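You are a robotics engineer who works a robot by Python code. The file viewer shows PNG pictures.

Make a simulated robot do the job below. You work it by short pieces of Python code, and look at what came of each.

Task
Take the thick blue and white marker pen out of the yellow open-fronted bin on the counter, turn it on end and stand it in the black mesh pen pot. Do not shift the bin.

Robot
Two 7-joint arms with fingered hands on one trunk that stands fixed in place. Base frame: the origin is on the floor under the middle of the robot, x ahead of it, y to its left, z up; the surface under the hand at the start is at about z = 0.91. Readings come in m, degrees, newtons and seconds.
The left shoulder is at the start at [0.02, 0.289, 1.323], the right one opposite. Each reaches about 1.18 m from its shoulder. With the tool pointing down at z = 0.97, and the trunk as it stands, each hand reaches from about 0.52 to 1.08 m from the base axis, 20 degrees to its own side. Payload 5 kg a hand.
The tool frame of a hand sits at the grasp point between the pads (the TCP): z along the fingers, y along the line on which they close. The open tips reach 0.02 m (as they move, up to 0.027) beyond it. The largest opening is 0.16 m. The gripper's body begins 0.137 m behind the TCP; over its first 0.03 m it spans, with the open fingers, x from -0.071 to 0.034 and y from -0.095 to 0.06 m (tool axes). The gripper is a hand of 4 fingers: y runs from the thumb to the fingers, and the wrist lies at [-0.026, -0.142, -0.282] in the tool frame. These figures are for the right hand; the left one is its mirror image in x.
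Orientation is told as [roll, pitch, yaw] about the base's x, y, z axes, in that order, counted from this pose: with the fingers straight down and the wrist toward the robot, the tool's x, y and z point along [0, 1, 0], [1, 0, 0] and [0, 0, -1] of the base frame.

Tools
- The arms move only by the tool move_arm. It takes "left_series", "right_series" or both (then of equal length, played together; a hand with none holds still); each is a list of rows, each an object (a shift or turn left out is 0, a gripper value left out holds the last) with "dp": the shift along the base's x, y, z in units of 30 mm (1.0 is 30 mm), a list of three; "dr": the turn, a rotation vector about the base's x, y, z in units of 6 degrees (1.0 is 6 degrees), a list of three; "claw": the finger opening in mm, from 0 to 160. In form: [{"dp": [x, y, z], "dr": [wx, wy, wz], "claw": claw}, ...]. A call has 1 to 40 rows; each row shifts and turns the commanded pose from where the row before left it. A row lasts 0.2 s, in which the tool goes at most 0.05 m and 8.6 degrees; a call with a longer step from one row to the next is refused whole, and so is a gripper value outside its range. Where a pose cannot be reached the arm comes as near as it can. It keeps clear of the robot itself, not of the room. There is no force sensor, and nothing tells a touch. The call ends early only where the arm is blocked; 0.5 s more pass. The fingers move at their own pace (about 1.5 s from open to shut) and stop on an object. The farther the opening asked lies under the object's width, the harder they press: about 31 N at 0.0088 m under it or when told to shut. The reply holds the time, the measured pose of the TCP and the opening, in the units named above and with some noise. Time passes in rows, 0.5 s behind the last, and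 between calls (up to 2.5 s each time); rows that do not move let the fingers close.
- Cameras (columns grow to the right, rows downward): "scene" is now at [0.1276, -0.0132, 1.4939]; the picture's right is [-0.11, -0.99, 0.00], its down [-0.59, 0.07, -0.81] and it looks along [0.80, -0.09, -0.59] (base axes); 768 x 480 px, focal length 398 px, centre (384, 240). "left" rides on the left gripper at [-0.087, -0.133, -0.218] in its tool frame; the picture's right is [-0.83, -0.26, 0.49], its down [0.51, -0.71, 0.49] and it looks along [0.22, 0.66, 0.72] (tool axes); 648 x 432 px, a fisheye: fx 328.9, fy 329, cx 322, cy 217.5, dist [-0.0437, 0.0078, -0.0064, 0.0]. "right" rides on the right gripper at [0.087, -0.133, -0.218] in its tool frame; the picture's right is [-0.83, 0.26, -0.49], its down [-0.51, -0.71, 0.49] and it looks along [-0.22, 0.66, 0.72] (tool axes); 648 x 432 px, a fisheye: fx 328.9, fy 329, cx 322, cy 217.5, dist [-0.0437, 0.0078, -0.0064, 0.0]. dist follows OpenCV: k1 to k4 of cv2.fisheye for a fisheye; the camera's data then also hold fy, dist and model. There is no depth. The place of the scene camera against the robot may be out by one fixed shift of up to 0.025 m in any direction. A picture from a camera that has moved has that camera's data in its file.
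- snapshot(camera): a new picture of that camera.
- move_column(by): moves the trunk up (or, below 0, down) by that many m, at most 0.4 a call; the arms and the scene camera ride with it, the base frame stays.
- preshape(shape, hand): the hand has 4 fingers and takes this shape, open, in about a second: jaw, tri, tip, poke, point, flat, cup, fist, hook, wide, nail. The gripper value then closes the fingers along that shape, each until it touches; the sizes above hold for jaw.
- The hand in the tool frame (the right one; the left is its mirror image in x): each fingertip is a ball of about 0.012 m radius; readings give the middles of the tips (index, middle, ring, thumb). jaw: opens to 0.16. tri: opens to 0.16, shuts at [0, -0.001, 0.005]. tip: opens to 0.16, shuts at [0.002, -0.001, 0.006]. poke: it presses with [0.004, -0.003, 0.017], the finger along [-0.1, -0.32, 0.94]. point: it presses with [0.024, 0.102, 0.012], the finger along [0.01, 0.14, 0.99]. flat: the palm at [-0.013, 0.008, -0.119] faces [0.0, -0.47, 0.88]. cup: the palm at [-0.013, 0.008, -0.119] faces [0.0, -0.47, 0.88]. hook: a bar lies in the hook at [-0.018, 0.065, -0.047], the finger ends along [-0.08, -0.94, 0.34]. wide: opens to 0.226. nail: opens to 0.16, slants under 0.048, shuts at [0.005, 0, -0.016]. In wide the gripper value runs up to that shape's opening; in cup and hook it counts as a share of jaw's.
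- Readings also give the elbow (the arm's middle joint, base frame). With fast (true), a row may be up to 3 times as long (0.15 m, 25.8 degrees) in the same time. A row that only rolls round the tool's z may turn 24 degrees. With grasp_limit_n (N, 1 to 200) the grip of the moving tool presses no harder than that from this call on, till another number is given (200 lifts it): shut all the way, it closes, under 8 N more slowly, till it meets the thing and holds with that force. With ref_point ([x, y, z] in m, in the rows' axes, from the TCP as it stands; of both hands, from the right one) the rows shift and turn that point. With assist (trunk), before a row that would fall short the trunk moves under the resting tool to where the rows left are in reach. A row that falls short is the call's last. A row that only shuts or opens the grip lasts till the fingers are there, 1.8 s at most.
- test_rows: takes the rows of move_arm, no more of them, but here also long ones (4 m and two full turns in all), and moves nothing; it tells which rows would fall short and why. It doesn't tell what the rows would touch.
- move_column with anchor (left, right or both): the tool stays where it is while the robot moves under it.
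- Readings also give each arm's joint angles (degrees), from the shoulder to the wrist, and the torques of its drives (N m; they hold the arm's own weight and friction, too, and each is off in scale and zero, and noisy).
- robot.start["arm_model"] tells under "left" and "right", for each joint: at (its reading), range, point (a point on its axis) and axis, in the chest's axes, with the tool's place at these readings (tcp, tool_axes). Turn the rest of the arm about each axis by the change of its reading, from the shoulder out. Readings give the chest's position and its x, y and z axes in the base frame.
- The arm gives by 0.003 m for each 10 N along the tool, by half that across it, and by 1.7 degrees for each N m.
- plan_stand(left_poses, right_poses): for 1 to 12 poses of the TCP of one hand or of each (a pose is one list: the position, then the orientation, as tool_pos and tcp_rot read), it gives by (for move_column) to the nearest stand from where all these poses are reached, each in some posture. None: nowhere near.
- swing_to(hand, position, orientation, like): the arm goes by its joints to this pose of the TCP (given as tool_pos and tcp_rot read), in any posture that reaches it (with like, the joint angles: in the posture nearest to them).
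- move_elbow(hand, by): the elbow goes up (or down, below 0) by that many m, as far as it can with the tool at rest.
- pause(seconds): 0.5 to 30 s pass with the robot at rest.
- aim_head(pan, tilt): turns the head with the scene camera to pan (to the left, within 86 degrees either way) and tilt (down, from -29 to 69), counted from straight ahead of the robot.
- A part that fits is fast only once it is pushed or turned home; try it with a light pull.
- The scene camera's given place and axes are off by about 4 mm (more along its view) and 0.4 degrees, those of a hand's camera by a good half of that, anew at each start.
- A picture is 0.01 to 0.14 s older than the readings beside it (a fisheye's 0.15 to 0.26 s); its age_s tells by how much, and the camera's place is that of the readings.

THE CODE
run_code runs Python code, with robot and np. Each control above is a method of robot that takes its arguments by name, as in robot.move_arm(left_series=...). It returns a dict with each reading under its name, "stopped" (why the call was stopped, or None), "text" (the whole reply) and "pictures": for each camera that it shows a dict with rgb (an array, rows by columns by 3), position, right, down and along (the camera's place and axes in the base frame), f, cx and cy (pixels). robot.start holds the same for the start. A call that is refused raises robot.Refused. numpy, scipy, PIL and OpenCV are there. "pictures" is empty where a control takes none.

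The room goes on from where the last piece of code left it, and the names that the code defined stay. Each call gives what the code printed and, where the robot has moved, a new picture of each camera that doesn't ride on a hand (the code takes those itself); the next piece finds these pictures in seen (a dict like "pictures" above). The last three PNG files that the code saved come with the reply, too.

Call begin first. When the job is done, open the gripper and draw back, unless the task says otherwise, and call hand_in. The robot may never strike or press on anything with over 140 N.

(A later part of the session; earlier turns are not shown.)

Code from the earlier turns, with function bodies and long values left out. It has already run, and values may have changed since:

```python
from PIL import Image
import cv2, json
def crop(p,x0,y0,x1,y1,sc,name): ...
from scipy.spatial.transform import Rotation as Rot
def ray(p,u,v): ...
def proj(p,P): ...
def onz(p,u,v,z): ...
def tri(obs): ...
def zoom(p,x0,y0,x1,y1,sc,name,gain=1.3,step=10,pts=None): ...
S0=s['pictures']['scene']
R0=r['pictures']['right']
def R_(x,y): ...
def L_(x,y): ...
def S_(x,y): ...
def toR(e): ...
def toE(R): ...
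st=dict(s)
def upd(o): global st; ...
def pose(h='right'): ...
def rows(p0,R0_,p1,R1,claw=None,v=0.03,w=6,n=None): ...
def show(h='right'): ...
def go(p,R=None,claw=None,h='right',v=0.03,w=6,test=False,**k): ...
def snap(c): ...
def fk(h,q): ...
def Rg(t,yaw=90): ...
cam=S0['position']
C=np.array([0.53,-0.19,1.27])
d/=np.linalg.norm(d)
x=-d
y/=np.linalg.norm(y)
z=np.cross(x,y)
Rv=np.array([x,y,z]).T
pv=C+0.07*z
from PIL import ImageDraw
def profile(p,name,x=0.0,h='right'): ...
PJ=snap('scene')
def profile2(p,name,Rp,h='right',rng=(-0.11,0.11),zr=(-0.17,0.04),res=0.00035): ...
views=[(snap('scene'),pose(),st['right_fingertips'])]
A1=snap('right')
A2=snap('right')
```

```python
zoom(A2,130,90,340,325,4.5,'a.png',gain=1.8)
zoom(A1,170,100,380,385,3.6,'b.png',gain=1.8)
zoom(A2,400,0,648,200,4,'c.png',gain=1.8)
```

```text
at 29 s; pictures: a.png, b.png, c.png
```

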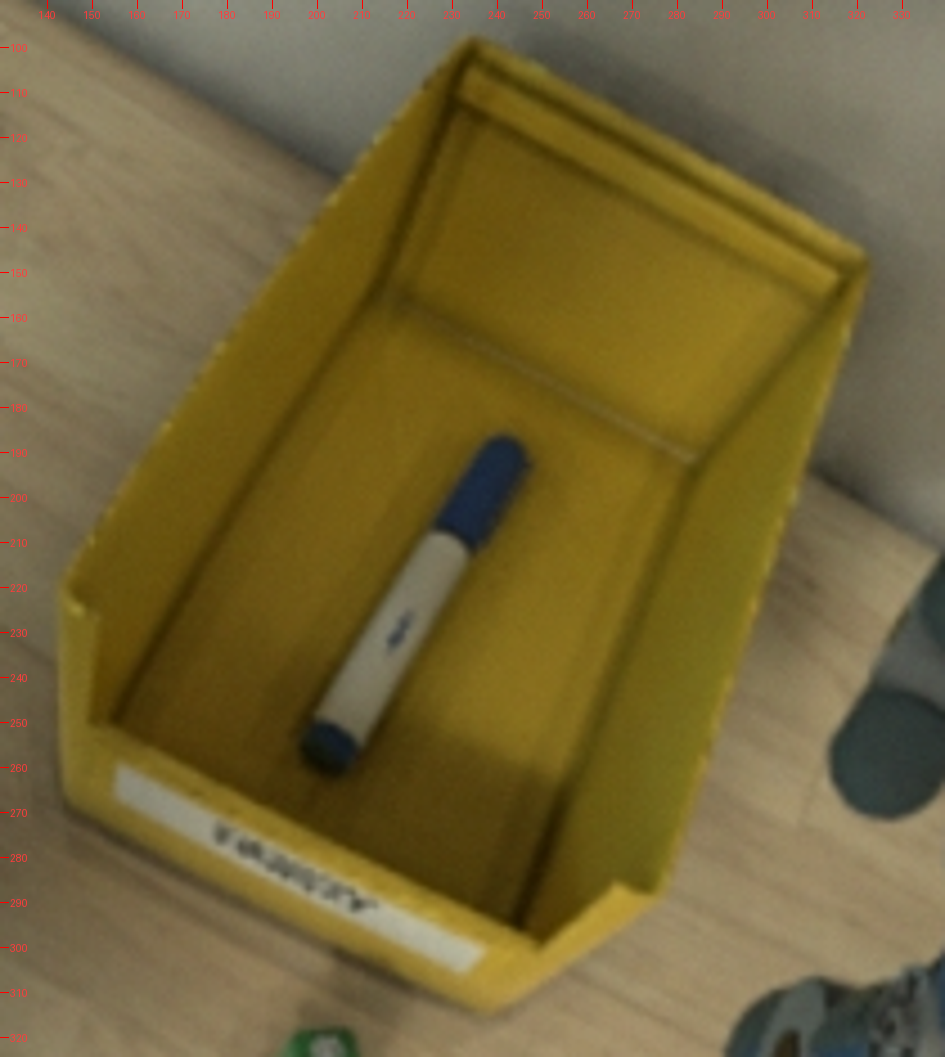

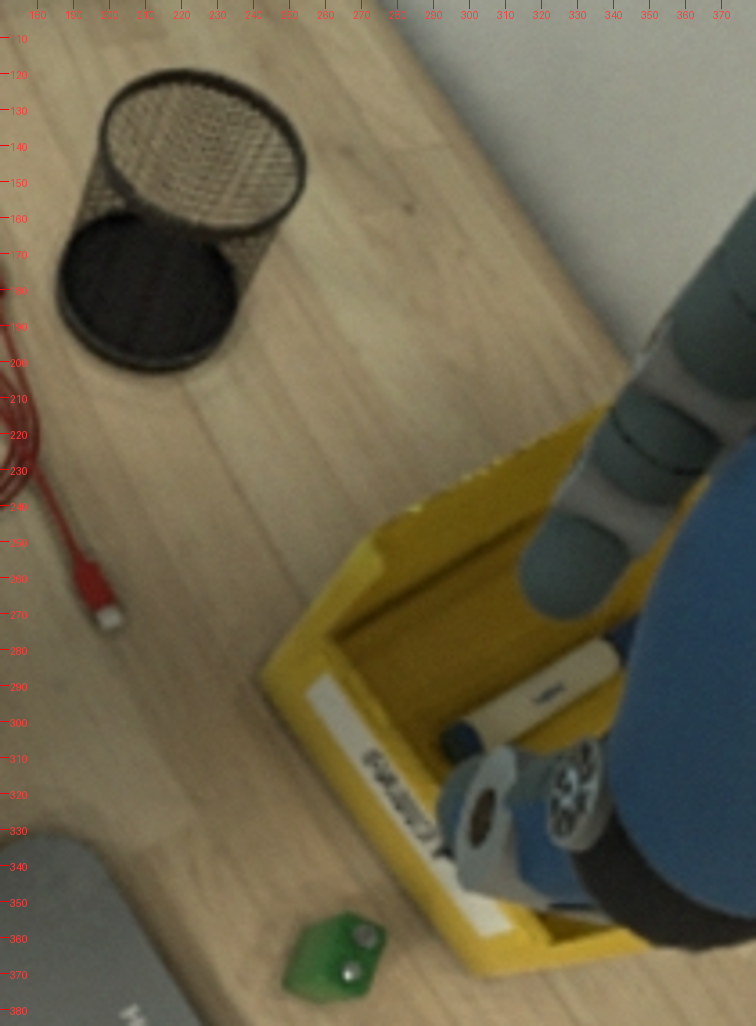

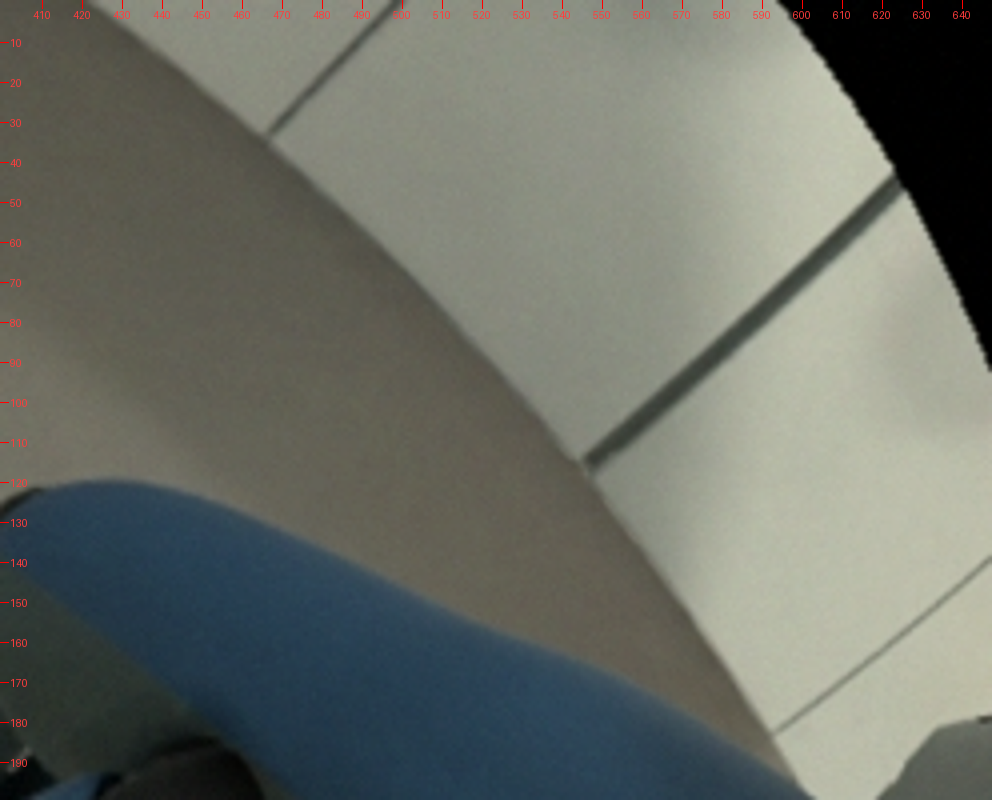

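```python
def A2_(x,y): return (A2,130+x/4.5-.5,90+y/4.5-.5)
def A1_(x,y): return (A1,170+x/3.6-.5,100+y/3.6-.5)
pts={'top back left':(R_(728,85),L_(192,240),A2_(472,37)),
'top back right':(R_(1006,243),L_(402,102),A2_(871,256)),
'top front left':(R_(523,378),L_(606,565),A2_(62,592),A1_(368,535)),
'top front right':(R_(890,572),L_(796,375),A2_(662,897)),
'flange left':(R_(543,388),L_(627,550),A2_(98,613),A1_(385,562)),
'flange right':(R_(868,563),A2_(619,881)),
'bot front left':(R_(443,580),L_(574,750),A2_(66,800),A1_(262,680)),
'bot front right':(R_(745,745),A2_(490,1016),A1_(478,977)),
'lip right':(R_(795,645),L_(765,490),A2_(540,950),A1_(550,945)),
'floor back right':(R_(864,405),L_(418,305),A2_(697,463)),
'cap joint':(R_(712,435),A2_(456,543),A1_(610,652)),
'tail':(R_(635,552),A2_(325,755),A1_(458,742)),
'label':(R_(678,486),A2_(401,630),A1_(548,692)),
'pot top':(R_(196,165),L_(203,782),A1_(203,152)),
'pot bot':(R_(160,326),L_(210,905),A1_(147,290)),
'usb tip':(R_(295,598),L_(565,889),A1_(109,618)),
}
PT={}
for k,v in pts.items(): PT[k]=tri(v)[0];print(k,tri(v))
for z in (.922,.926):
    print(z,'cap',onz(*A2_(507,448),z),'tail',onz(*A2_(325,755),z),'sides',onz(*A2_(358,640),z),onz(*A2_(403,668),z))
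print('floor edges',[onz(*A2_(*q),.915) for q in((118,715),(380,290),(697,463),(522,925))])
print('door split',tri([(S0,617,77),(R0,436,77),(A2,400+587/4,465/4)]),tri([(R0,436,77),(A2,400+587/4,465/4)]))
print('door rail',tri([(R0,394,45),(A2,400+268/4,140/4)]))
print('pot rim',[onz(*A1_(*q),1.003) for q in((100,135),(306,168),(185,70),(225,236))])
```

```text
top back left (array([ 1.013 , -0.2877,  1.0328]), [0.0009, 0.0021, 0.0012])
top back right (array([ 1.0208, -0.4333,  1.0348]), [0.0013, 0.0014, 0.0004])
top front left (array([ 0.781 , -0.3038,  1.0335]), [0.0008, 0.002, 0.001, 0.0016])
top front right (array([ 0.792 , -0.4494,  1.0352]), [0.0004, 0.0013, 0.0013])
flange left (array([ 0.7794, -0.3134,  1.0363]), [0.0006, 0.0018, 0.0003, 0.0017])
flange right (array([ 0.7886, -0.4398,  1.0362]), [0.0005, 0.0005])
bot front left (array([ 0.7815, -0.3081,  0.9149]), [0.001, 0.0021, 0.0011, 0.003])
bot front right (array([ 0.7889, -0.4458,  0.9154]), [0.0002, 0.0018, 0.002])
lip right (array([ 0.7905, -0.4394,  0.9773]), [0.0022, 0.0018, 0.0005, 0.0034])
floor back right (array([ 1.0113, -0.4257,  0.9186]), [0.0037, 0.0023, 0.0019])
cap joint (array([ 0.9139, -0.3686,  0.9336]), [0.0005, 0.0012, 0.0017])
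tail (array([ 0.824 , -0.3675,  0.9407]), [0.0004, 0.0009, 0.0013])
label (array([ 0.8766, -0.3683,  0.9328]), [0.0005, 0.0013, 0.0018])
pot top (array([ 0.8209, -0.1369,  1.0025]), [0.001, 0.0004, 0.0013])
pot bot (array([ 0.8217, -0.1366,  0.9114]), [0.0001, 0.0012, 0.0013])
usb tip (array([ 0.7388, -0.2638,  0.9131]), [0.0008, 0.0011, 0.0014])
0.922 cap [ 0.9685 -0.3657  0.922 ] tail [ 0.8339 -0.3666  0.922 ] sides [ 0.8733 -0.3575  0.922 ] [ 0.8731 -0.3739  0.922 ]
0.926 cap [ 0.9653 -0.3659  0.926 ] tail [ 0.832  -0.3668  0.926 ] sides [ 0.871  -0.3577  0.926 ] [ 0.8708 -0.374   0.926 ]
floor edges [array([ 0.8124, -0.3066,  0.915 ]), array([ 1.0062, -0.2934,  0.915 ]), array([ 1.0151, -0.428 ,  0.915 ]), array([ 0.8207, -0.4419,  0.915 ])]
door split (array([ 0.8225, -0.5025,  1.3067]), [0.007, 0.0005, 0.0066]) (array([ 0.8397, -0.5067,  1.3023]), [0.0, 0.0])
door rail (array([ 0.841 , -0.4307,  1.3016]), [0.0005, 0.0005])
pot rim [array([ 0.7828, -0.1201,  1.003 ]), array([ 0.8571, -0.1552,  1.003 ]), array([ 0.8309, -0.0956,  1.003 ]), array([ 0.8092, -0.1766,  1.003 ])]
at 29 s; pictures: none, as the robot has not moved
```

```python
go([0.75,-0.58,1.12],toR([0,0,0]))
go([0.70,-0.05,1.22],toR([0,0,0]),h='left')
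go([0.74,-0.15,1.13],toR([0,0,-10]),h='left')
upd(robot.pause(seconds=0.5))
A3=snap('right');B1=snap('left')
def zc(p,P,hw,hh,sc,name,**k):
    u,v=proj(p,P);x0=int(u-hw);y0=int(v-hh);zoom(p,x0,y0,x0+2*hw,y0+2*hh,sc,name,**k);print(name,x0,y0,sc)
    return lambda x,y:(p,x0+x/sc-.5,y0+y/sc-.5)
A3_=zc(A3,[0.89,-0.368,0.96],100,100,5,'a.png',gain=1.8)
B1_=zc(B1,[0.89,-0.368,0.96],100,100,5,'b.png',gain=1.8)
```

```text
t 30.7 stop None right [0.7498, -0.5799, 1.1192] [0.0, 0.3, 0.2] w 0.0404 q [142.4, 15.9, -24.9, 88.8, -128.3, 25.8, 109.1] elbow [0.3065, -0.4263, 1.6418]
t 33.2 stop None left [0.6975, -0.0523, 1.2219] [0.0, -0.1, -0.1] w 0.1594 q [140.7, 4.3, 50.2, 94.3, 103.5, 51.2, -99.5] elbow [0.3192, 0.2962, 1.6531]
t 35.0 stop None left [0.7394, -0.1472, 1.1296] [0.0, 0.3, -9.8] w 0.1594 q [128.4, -5.0, 50.1, 81.9, 99.7, 44.8, -105.2] elbow [0.3824, 0.2225, 1.5818]
a.png 68 67 5
b.png 348 58 5
at 35 s; pictures: scene, a.png, b.png
```

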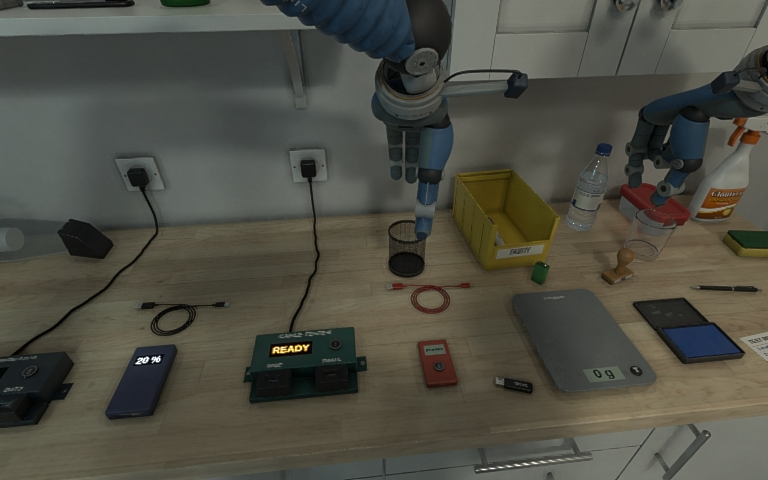

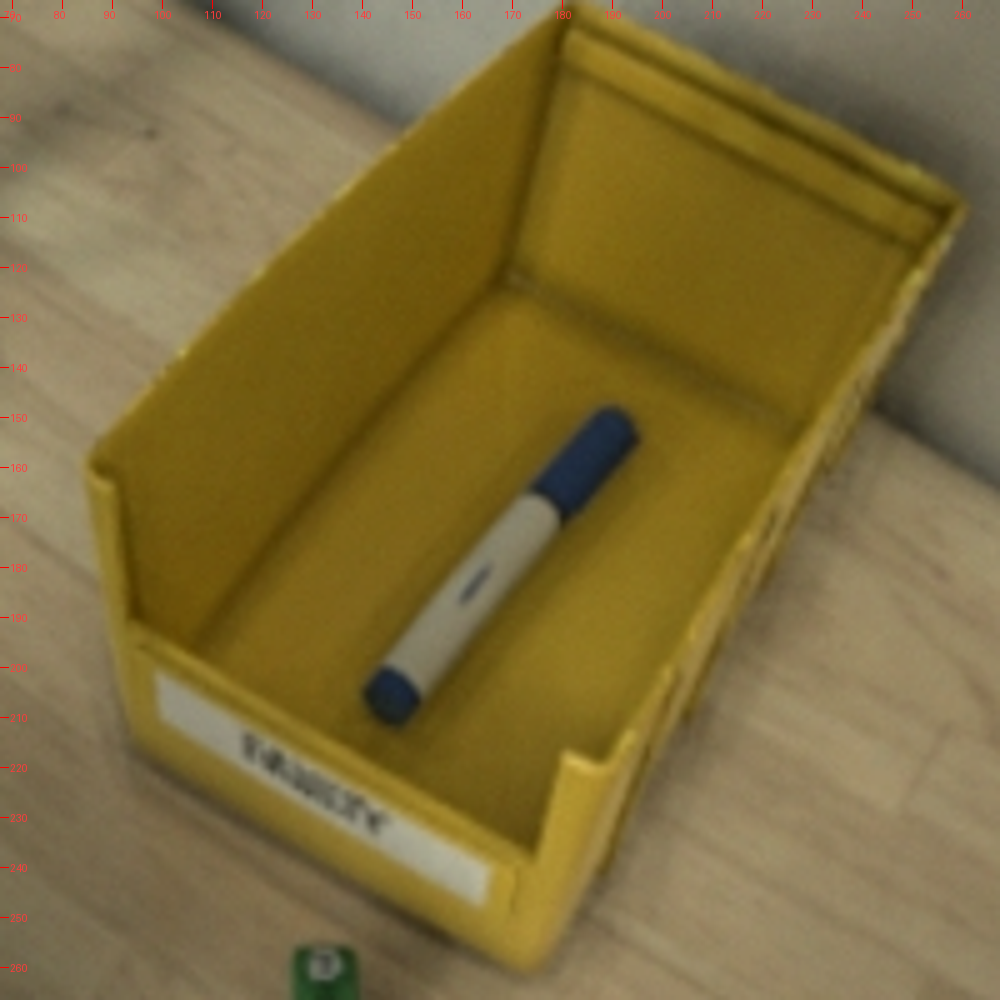

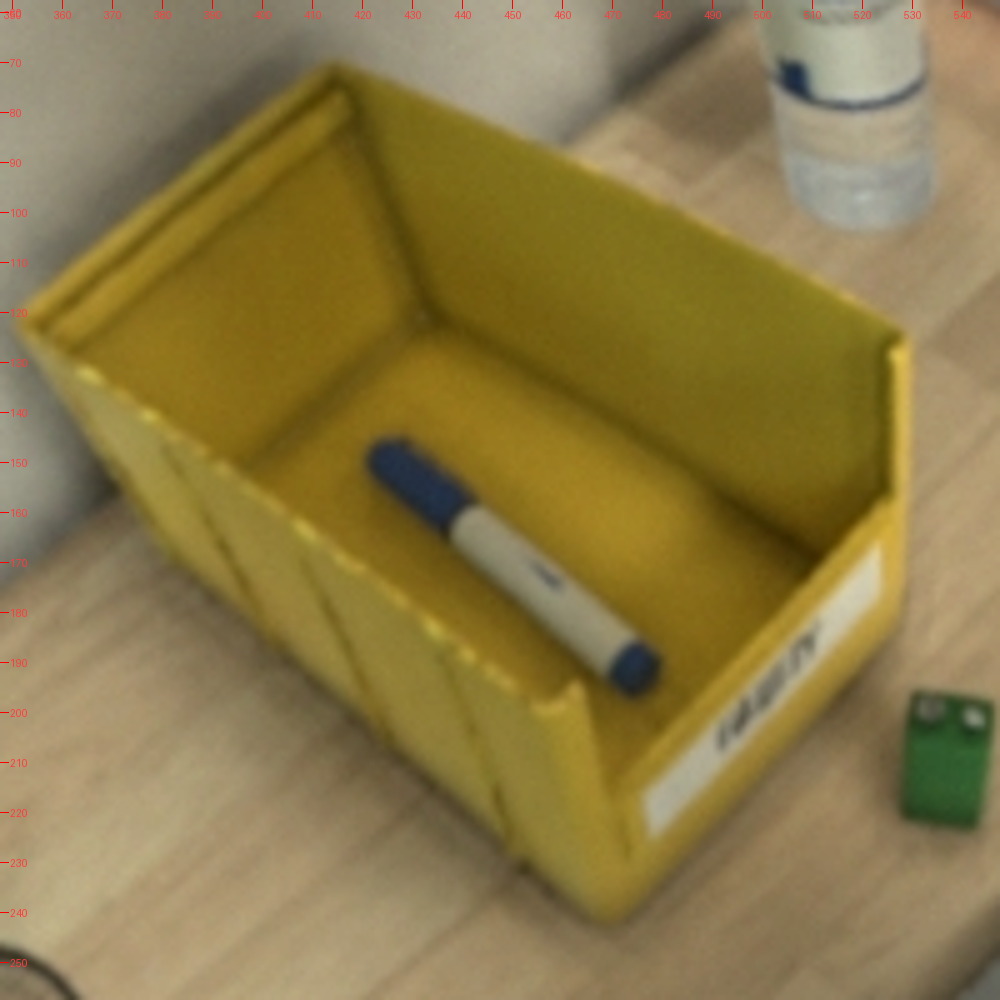

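```python
pts={'tail':(A3_(390,700),B1_(636,671),A2_(325,755)),
'label':(A3_(475,585),B1_(546,575),A2_(401,630)),
'cap':(A3_(612,428),B1_(388,458),A2_(503,458)),
'floor back left':(A3_(510,275),A2_(383,292)),
'floor back right':(B1_(430,318),A2_(697,463)),
'top back left':(A3_(573,0),B1_(15,320),A2_(472,37)),
'top back right':(A3_(970,205),B1_(336,62),A2_(871,256)),
'top front left':(A3_(88,465),B1_(540,712),A2_(62,592)),
'top front right':(A3_(608,768),B1_(910,342),A2_(662,897)),
'flange left':(A3_(113,480),B1_(580,683),A2_(98,613)),
'flange right':(A3_(566,750),B1_(892,350),A2_(619,881)),
'lip right':(A3_(537,865),B1_(888,500),A2_(540,950)),
}
for k,v in pts.items(): PT[k]=tri(v)[0];print(k,tri(v),tri(v[::2]) if len(v)>2 else '')
P0,R=pose()
tips=[P0+R@t for t in st['right_fingertips']]
print([proj(A3,t) for t in tips], 0.012/np.linalg.norm(tips[0]-A3['position'])*329)
zoom(A3,270,210,390,370,6,'a.png',gain=1.8,pts=tips)
```

```text
tail (array([ 0.8351, -0.3668,  0.9234]), [0.0005, 0.0013, 0.0017]) (array([ 0.8346, -0.3668,  0.923 ]), [0.0011, 0.0011])
label (array([ 0.8788, -0.368 ,  0.9322]), [0.0002, 0.0005, 0.0005]) (array([ 0.8792, -0.3678,  0.931 ]), [0.0002, 0.0002])
cap (array([ 0.9631, -0.3667,  0.9256]), [0.0004, 0.0014, 0.0017]) (array([ 0.963 , -0.3666,  0.9247]), [0.001, 0.001])
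floor back left (array([ 1.    , -0.2965,  0.9227]), [0.0006, 0.0006]) 
floor back right (array([ 1.0145, -0.4278,  0.9162]), [0.0004, 0.0004]) 
top back left (array([ 1.0112, -0.2872,  1.0342]), [0.0004, 0.0014, 0.0012]) (array([ 1.0076, -0.2886,  1.0361]), [0.0004, 0.0004])
top back right (array([ 1.0215, -0.4339,  1.0343]), [0.0006, 0.0005, 0.0009]) (array([ 1.0264, -0.4337,  1.0304]), [0.0, 0.0])
top front left (array([ 0.7813, -0.303 ,  1.0335]), [0.0005, 0.0004, 0.0008]) (array([ 0.7812, -0.303 ,  1.0333]), [0.0007, 0.0007])
top front right (array([ 0.7905, -0.4494,  1.0342]), [0.0008, 0.0013, 0.0007]) (array([ 0.7898, -0.4493,  1.0367]), [0.0, 0.0])
flange left (array([ 0.7794, -0.3136,  1.0372]), [0.001, 0.0008, 0.0003]) (array([ 0.78  , -0.3134,  1.0369]), [0.0006, 0.0006])
flange right (array([ 0.7876, -0.4395,  1.0384]), [0.0006, 0.0007, 0.0006]) (array([ 0.7888, -0.4394,  1.0356]), [0.0, 0.0])
lip right (array([ 0.7908, -0.4392,  0.9772]), [0.0001, 0.0008, 0.0008]) (array([ 0.7897, -0.4393,  0.9786]), [0.0003, 0.0003])
[array([328.4523, 259.4755]), array([395.168, 268.801]), array([440.7398, 286.3976]), array([309.1943, 326.5024])] 13.586336869650145
at 35 s; pictures: a.png
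```

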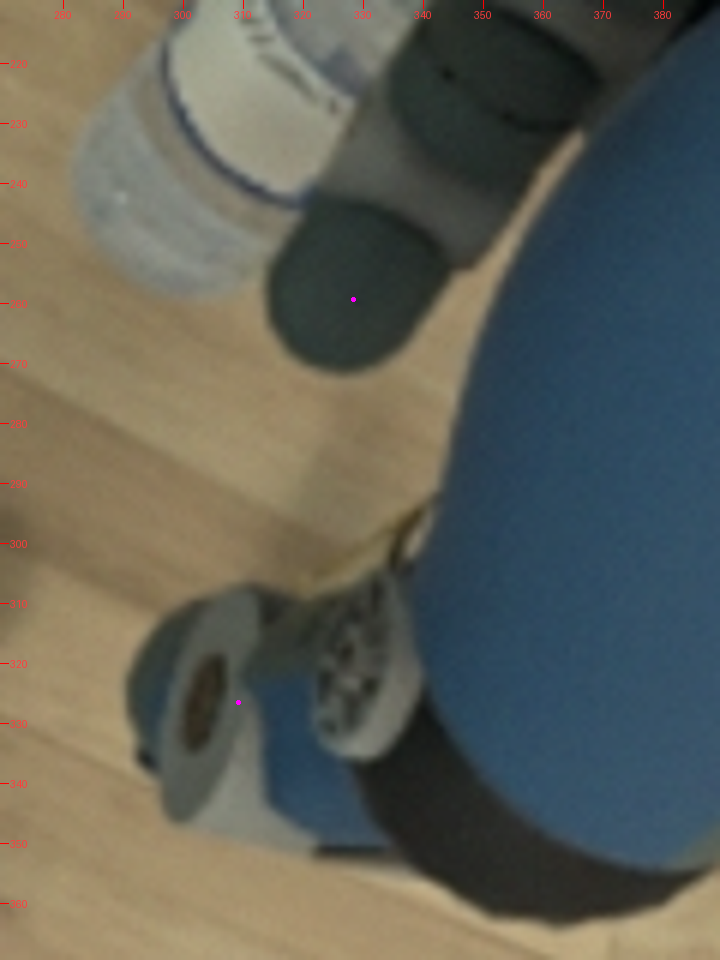

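```python
BY=3.9; BC=np.array([0.90,-0.3685,0]); RB=Rot.from_euler('z',BY,degrees=True).as_matrix()
def B(a,c,z): return BC+RB@[a,c,z]
def RH(psi,pit=0): return RB@Rot.from_euler('y',-pit,degrees=True).as_matrix()@toR([0,0,psi])
def spheres(w):
    e=(w-0.039)/2;S=[]
    def seg(n,a,b,ra,rb,k=5):
        for f in np.linspace(0,1,k): S.append((n,np.array(a)*(1-f)+np.array(b)*f,ra*(1-f)+rb*f))
    tt=(0,-.034-e,.005);ti=(0,-.054-.83*e,-.026);tk=(0,-.065-.5*e,-.083)
    seg('ttip',tt,ti,.013,.014);seg('tprox',ti,tk,.021,.016);S.append(('tkn',np.array(tk),.021));seg('tmeta',tk,(.008,-.047,-.15),.021,.025)
    it=(.001,.031+e,.007);idp=(.004,.046+.87*e,-.014);ip=(.007,.058+.6*e,-.055)
    seg('itip',it,idp,.012,.013);seg('imid',idp,ip,.017,.019);seg('iprox',ip,(.018,.05,-.133),.015,.016)
    for x,z in((-.016,-.053),(-.046,-.062)):
        seg('fold',(x,0,z),(x,.04,z),.017,.017);seg('fold',(x,.04,z),(x,.05,-.133),.015,.016)
    for x in(-.052,-.02,.01): seg('palm',(x,.035,-.135),(x*.8-.005,-.07,-.19),.022,.033)
    seg('wrist',(-.026,-.097,-.215),(-.026,-.142,-.282),.052,.052)
    seg('cam',(.02,-.12,-.22),(.087,-.133,-.218),.015,.03)
    return S
def dbox(P,lo,hi): return np.linalg.norm(np.maximum(0,np.maximum(np.array(lo)-P,P-np.array(hi))))
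boxes={'left':([-.115,.0685,.9],[.117,.074,1.036]),'right':([-.115,-.074,.9],[.117,-.0685,1.036]),'back':([.108,-.074,.9],[.117,.074,1.036]),
'lip':([-.117,-.074,.9],[-.108,.074,.98]),'flL':([-.117,.062,.9],[-.11,.074,1.038]),'flR':([-.117,-.074,.9],[-.11,-.062,1.038])}
def clear(p,R,w):
    o={}
    for n,c,r_ in spheres(w):
        W=p+R@c;Q=RB.T@(W-BC)
        ds={k:dbox(Q,*b)-r_ for k,b in boxes.items()};ds['cup']=dbox(W,[.832,-.85,1.298],[1.1,-.2,2])-r_
        for k,d in ds.items():
            if k not in o or d<o[k][0]: o[k]=(d,n)
    return ' '.join('%s %d(%s)'%(k,round(d*1000),n) for k,(d,n) in o.items())
way=[(-.18,0,1.11,20),(-.05,0,1.08,20),(-.01,0,1.05,18),(0,0,1.0,12),(0,0,.965,6),(0,0,.945,0),(0,0,.937,0)]
p0,Ra=pose();rs=[]
for a,c,z,pit in way:
    p1,R1=B(a,c,z),RH(32,pit);print(a,z,pit,clear(p1,R1,.068));rs+=rows(p0,Ra,p1,R1,n=2);p0,Ra=p1,R1
print(robot.test_rows(right_series=rs)['text'])
for psi,w in((5,.025),(40,.025),(40,.035),(45,.02)): print(psi,w,clear(B(0,0,.937),RH(psi),w))
go([0.70,-0.47,1.13],RH(20,10),claw=68)
go(B(-.18,0,1.11),RH(32,20))
go(B(-.05,0,1.08),RH(32,20),v=0.02)
upd(robot.pause(seconds=0.5))
Image.fromarray(np.clip(snap('right')['rgb']*1.6,0,255).astype(np.uint8)).resize((972,648),Image.BICUBIC).save('r.png')
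Image.fromarray(np.clip(snap('left')['rgb']*1.3,0,255).astype(np.uint8)).resize((972,648),Image.BICUBIC).save('l.png')
```

```text
-0.18 1.11 20 left 83(itip) right 111(ttip) back 250(itip) lip 127(itip) flL 78(itip) flR 106(ttip) cup 86(fold)
-0.05 1.08 20 left 55(itip) right 37(ttip) back 118(itip) lip 71(ttip) flL 81(ttip) flR 33(tprox) cup 38(palm)
-0.01 1.05 18 left 36(itip) right 19(tprox) back 70(itip) lip 65(tprox) flL 85(tprox) flR 30(tprox) cup 42(wrist)
0 1.0 12 left 14(imid) right 13(tprox) back 47(imid) lip 38(tprox) flL 88(tprox) flR 30(tkn) cup 44(wrist)
0 0.965 6 left 8(imid) right 10(tkn) back 40(fold) lip 29(tprox) flL 84(tmeta) flR 26(tkn) cup 36(wrist)
0 0.945 0 left 8(imid) right 9(tkn) back 30(fold) lip 31(tprox) flL 86(tmeta) flR 33(tkn) cup 26(wrist)
0 0.937 0 left 8(imid) right 9(tkn) back 30(fold) lip 31(tprox) flL 85(tmeta) flR 33(tkn) cup 33(wrist)
every row is in reach
right fingertips at the last pose, as now bent (base frame): [[0.926, -0.347, 0.932], [0.905, -0.383, 1.011], [0.919, -0.41, 1.024], [0.874, -0.387, 0.933]]
5 0.025 left 35(iprox) right 6(fold) back 36(imid) lip 36(tprox) flL 61(tmeta) flR 54(tkn) cup 52(wrist)
40 0.025 left 10(imid) right 8(tkn) back 28(fold) lip 48(tprox) flL 93(tmeta) flR 46(tkn) cup 29(wrist)
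40 0.035 left 8(imid) right 6(tkn) back 28(fold) lip 46(tprox) flL 93(tmeta) flR 43(tkn) cup 29(wrist)
45 0.02 left 8(imid) right 5(tkn) back 28(fold) lip 53(tprox) flL 97(tmeta) flR 49(tkn) cup 27(wrist)
t 37.0 stop None right [0.7025, -0.4693, 1.1291] [-3.4, -9.3, 23.7] w 0.0642 q [156.4, 32.4, -9.8, 106.3, -133.7, 13.7, 81.3] elbow [0.2019, -0.5349, 1.6532]
t 38.7 stop None right [0.7196, -0.3815, 1.1116] [-11.0, -16.7, 37.7] w 0.0642 q [150.9, 48.1, 8.8, 112.1, -137.5, -0.5, 63.5] elbow [0.1959, -0.6185, 1.5726]
t 40.7 stop None right [0.8503, -0.368, 1.0788] [-10.8, -16.3, 37.7] w 0.0642 q [132.1, 37.5, 17.5, 90.0, -138.5, 7.9, 70.6] elbow [0.3107, -0.554, 1.5421]
at 41 s; pictures: scene, r.png, l.png
```

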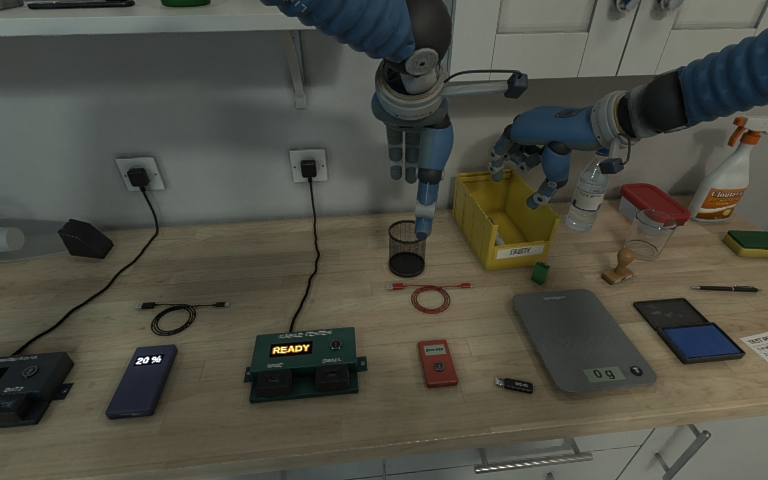

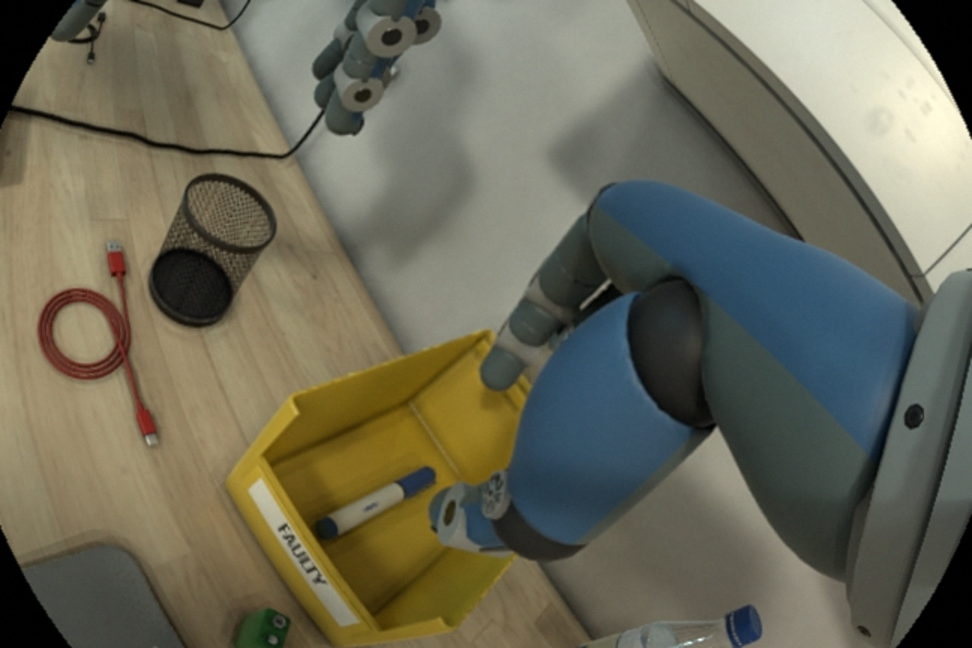

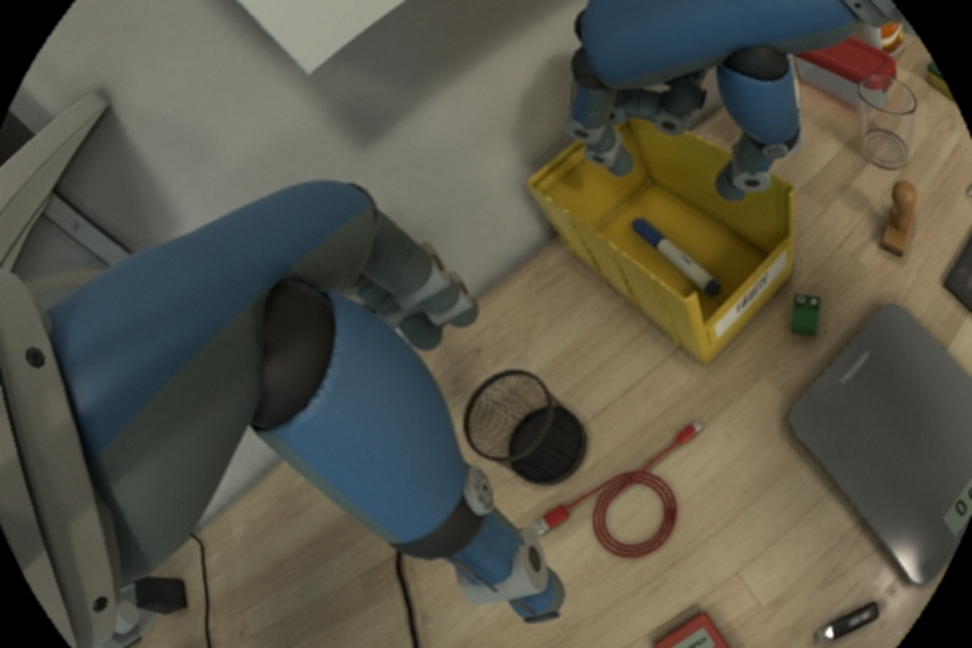

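```python
def rel(h='right'):
    p,R=pose(h);q=RB.T@(p-BC);e=toE(RB.T@R);print('bin frame',q,e,'|',clear(p,R,st['right_grip_width']))
def views2(g=1.3):
    a=snap('right');b=snap('left')
    Image.fromarray(np.clip(a['rgb']*g,0,255).astype(np.uint8)).crop((130,130,490,432)).resize((1080,906),Image.BICUBIC).save('r.png')
    Image.fromarray(np.clip(b['rgb']*g,0,255).astype(np.uint8)).crop((330,20,580,260)).resize((1000,960),Image.BICUBIC).save('l.png')
    return a,b
show();rel()
go(B(-.01,0,1.05),RH(32,18),v=0.01,w=3);rel()
upd(robot.pause(seconds=0.5));rel()
go(B(0,0,1.015),RH(32,14),v=0.008,w=2);rel()
upd(robot.pause(seconds=0.5));rel()
a,b=views2()
```

```text
t 41.2 stop None right [0.8508, -0.368, 1.0788] [-11.0, -16.6, 37.6] w 0.0642 q [131.9, 38.0, 18.0, 90.1, -138.6, 7.4, 70.1] elbow [0.3114, -0.5554, 1.5379]
bin frame [-0.0491  0.0038  1.0788] [-11.  -16.6  33.7] | left 51(itip) right 41(ttip) back 118(itip) lip 71(ttip) flL 77(ttip) flR 36(tprox) cup 39(palm)
t 43.3 stop None right [0.8889, -0.3723, 1.0518] [-9.6, -15.6, 37.3] w 0.0642 q [125.5, 32.8, 17.0, 80.3, -135.9, 13.3, 72.0] elbow [0.3467, -0.5221, 1.5191]
bin frame [-0.0113 -0.003   1.0518] [ -9.6 -15.6  33.4] | left 40(itip) right 18(tprox) back 73(itip) lip 66(tprox) flL 88(tprox) flR 30(tprox) cup 43(wrist)
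bin frame [-0.0116 -0.0028  1.0518] [ -9.6 -15.6  33.4] | left 40(itip) right 18(tprox) back 73(itip) lip 66(tprox) flL 87(tprox) flR 29(tprox) cup 43(wrist)
t 45.3 stop None right [0.9008, -0.3673, 1.0134] [-7.3, -11.6, 36.5] w 0.0642 q [121.5, 26.0, 11.9, 73.7, -134.2, 18.7, 77.7] elbow [0.3823, -0.4803, 1.5066]
bin frame [0.0009 0.0011 1.0134] [ -7.3 -11.6  32.6] | left 17(imid) right 15(tprox) back 49(imid) lip 46(tprox) flL 87(tprox) flR 34(tprox) cup 42(wrist)
bin frame [ 0.0004 -0.0003  1.014 ] [ -7.6 -11.6  32.6] | left 18(imid) right 13(tprox) back 49(imid) lip 46(tprox) flL 88(tprox) flR 33(tprox) cup 43(wrist)
at 46 s; pictures: scene, r.png, l.png
```

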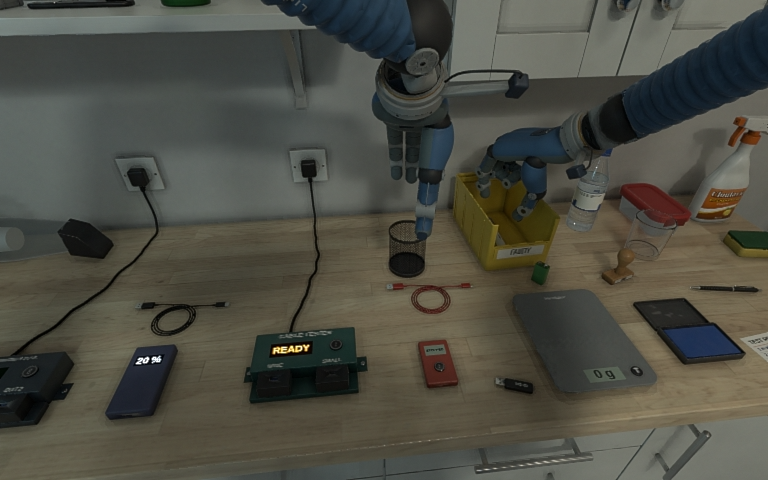

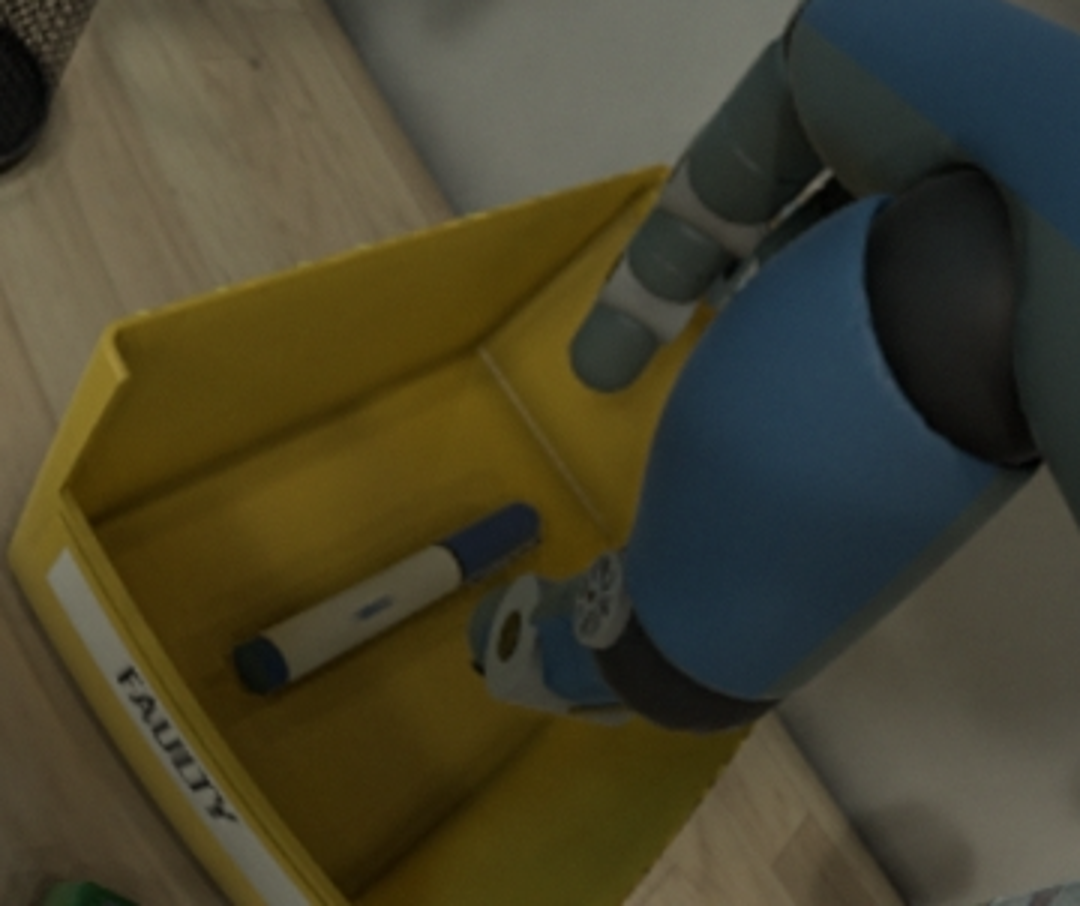

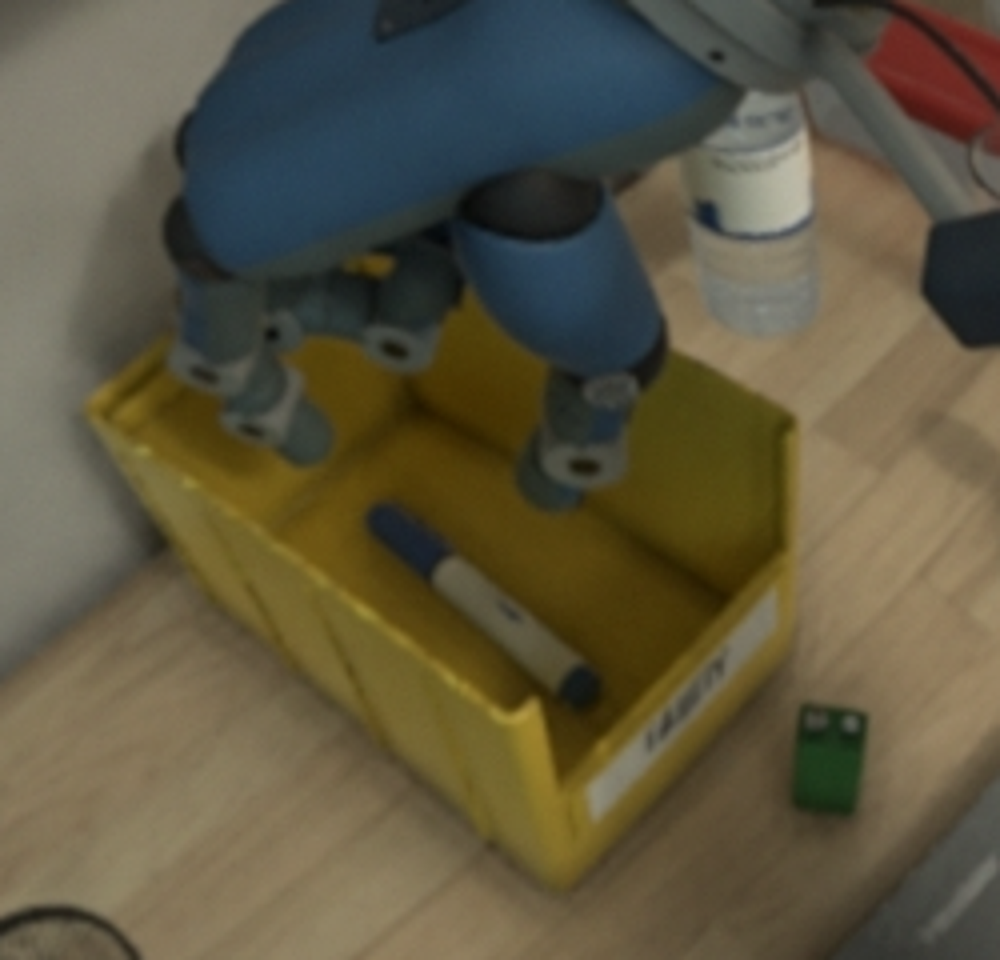

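```python
def across(p,x,y,ct):
    o,d=ray(p,130+x/3-.5,130+y/3-.5);P0,R=pose();c=P0+R@ct;W=o+d*((c-o)@d);return RB.T@(W-BC)
for x,y in((680,727),(720,729),(760,712)):print('thumb kn',across(a,x,y,[0,-.071,-.083]))
print('thumb IP',across(a,560,715,[-.015,-.075,-.026]),across(a,625,722,[-.015,-.075,-.026]))
print('index PIP',across(a,680,165,[.02,.075,-.055]),'MCP',across(a,803,2,[.025,.055,-.133]))
for x,y in((110,328),(300,268),(660,165),(630,900),(750,738)): print('rim',RB.T@(onz(a,130+x/3-.5,130+y/3-.5,1.035)-BC))
go(B(0,0,0.975),RH(32,8),v=0.006,w=1.5);rel()
upd(robot.pause(seconds=0.5));rel()
a,b=views2()
```

```text
thumb kn [-0.0883 -0.0437  1.0724]
thumb kn [-0.0856 -0.0479  1.077 ]
thumb kn [-0.0813 -0.0495  1.0827]
thumb IP [-0.0632 -0.0414  1.0202] [-0.0566 -0.051   1.0288]
index PIP [0.0367 0.0536 1.074 ] MCP [-0.0026  0.0547  1.1394]
rim [-0.1164  0.0715  1.035 ]
rim [-0.0657  0.0721  1.035 ]
rim [0.107  0.0724 1.035 ]
rim [-0.0922 -0.0766  1.035 ]
rim [-0.0329 -0.0764  1.035 ]
t 47.6 stop None right [0.9011, -0.3688, 0.9742] [-4.3, -6.8, 36.4] w 0.0642 q [116.8, 20.7, 6.8, 66.5, -136.0, 25.8, 86.2] elbow [0.4101, -0.4433, 1.481]
bin frame [ 0.0011 -0.0004  0.9742] [-4.3 -6.8 32.5] | left 9(imid) right 11(tkn) back 41(fold) lip 32(tprox) flL 86(tmeta) flR 26(tkn) cup 39(wrist)
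bin frame [ 0.0012 -0.0005  0.9747] [-4.4 -6.9 32.5] | left 9(imid) right 11(tkn) back 41(fold) lip 32(tprox) flL 86(tmeta) flR 26(tkn) cup 39(wrist)
at 48 s; pictures: scene, r.png, l.png
```

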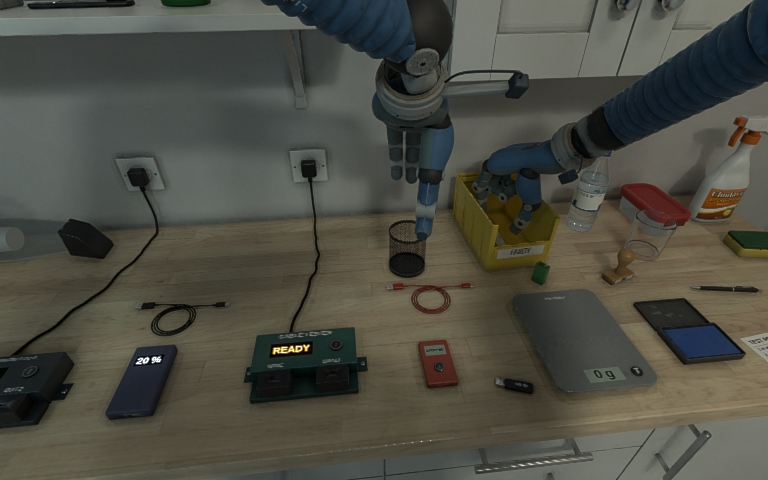

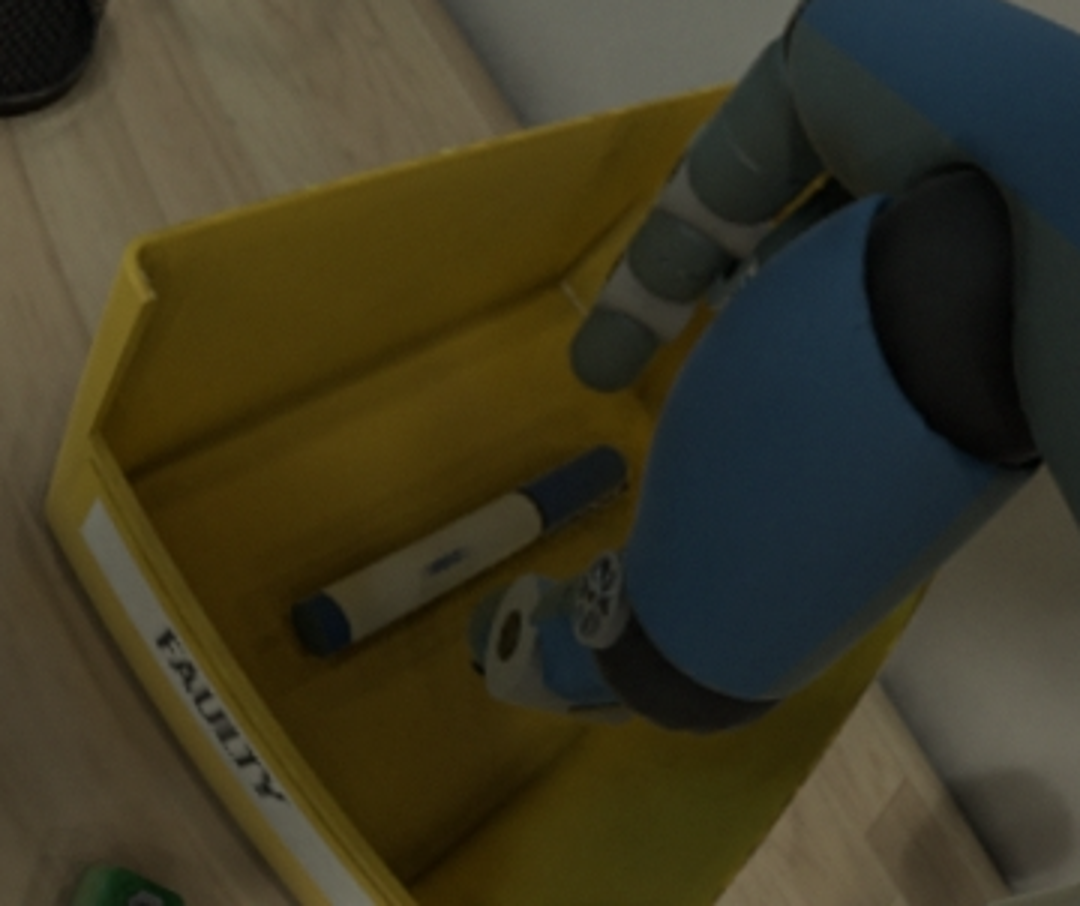

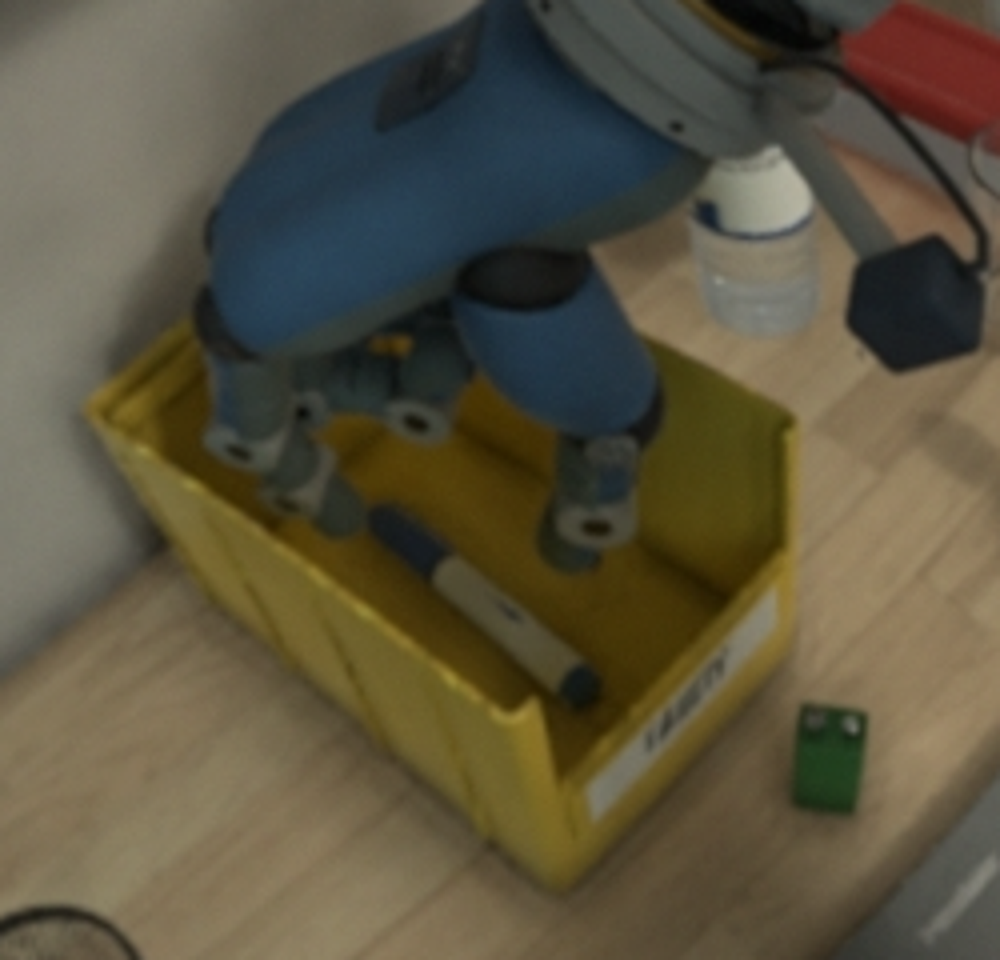

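```python
def px(p,x,y,z=.9235): return RB.T@(onz(p,130+x/3-.5,130+y/3-.5,z)-BC)
print('marker',px(a,315,628),px(a,603,472))
go(B(0,0.0005,0.950),RH(32,1),v=0.005,w=1.5);rel()
go(B(0,0.0005,0.9395),RH(32,0),v=0.003,w=1);rel()
upd(robot.pause(seconds=0.5));rel()
def tipsB():
    P0,R=pose();print('tips',[RB.T@(P0+R@st['right_fingertips'][i]-BC) for i in(0,3)],'w',st['right_grip_width'],'tq',st['right_joint torques'])
tipsB()
a,b=views2(1.7)
```

```text
marker [-0.0679  0.0049  0.9235] [ 0.0585 -0.0044  0.9235]
t 49.6 stop None right [0.8986, -0.3669, 0.9511] [-0.3, -0.7, 35.9] w 0.0642 q [111.9, 14.7, -0.4, 57.1, -137.4, 35.8, 97.5] elbow [0.4317, -0.4023, 1.4547]
bin frame [-0.0013  0.0017  0.9511] [-0.3 -0.7 32. ] | left 7(imid) right 11(tkn) back 34(fold) lip 31(tprox) flL 85(tmeta) flR 33(tkn) cup 24(wrist)
t 50.7 stop None right [0.9001, -0.3691, 0.9396] [0.2, -0.3, 36.1] w 0.0642 q [110.1, 14.4, -0.9, 54.9, -137.2, 36.9, 98.1] elbow [0.4351, -0.4007, 1.4418]
bin frame [ 0.0001 -0.0006  0.9396] [ 0.2 -0.3 32.2] | left 10(imid) right 8(tkn) back 30(fold) lip 32(tprox) flL 86(tmeta) flR 34(tkn) cup 32(wrist)
bin frame [-0.0001 -0.0005  0.9397] [ 0.1 -0.4 32.1] | left 10(imid) right 9(tkn) back 31(fold) lip 32(tprox) flL 86(tmeta) flR 33(tkn) cup 32(wrist)
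tips [array([0.0391, 0.0245, 0.933 ]), array([-0.0406, -0.0256,  0.9344])] w 0.0642 tq [76.01, -4.33, 4.85, -15.17, 1.75, -0.38, 0.17]
at 51 s; pictures: scene, r.png, l.png
```

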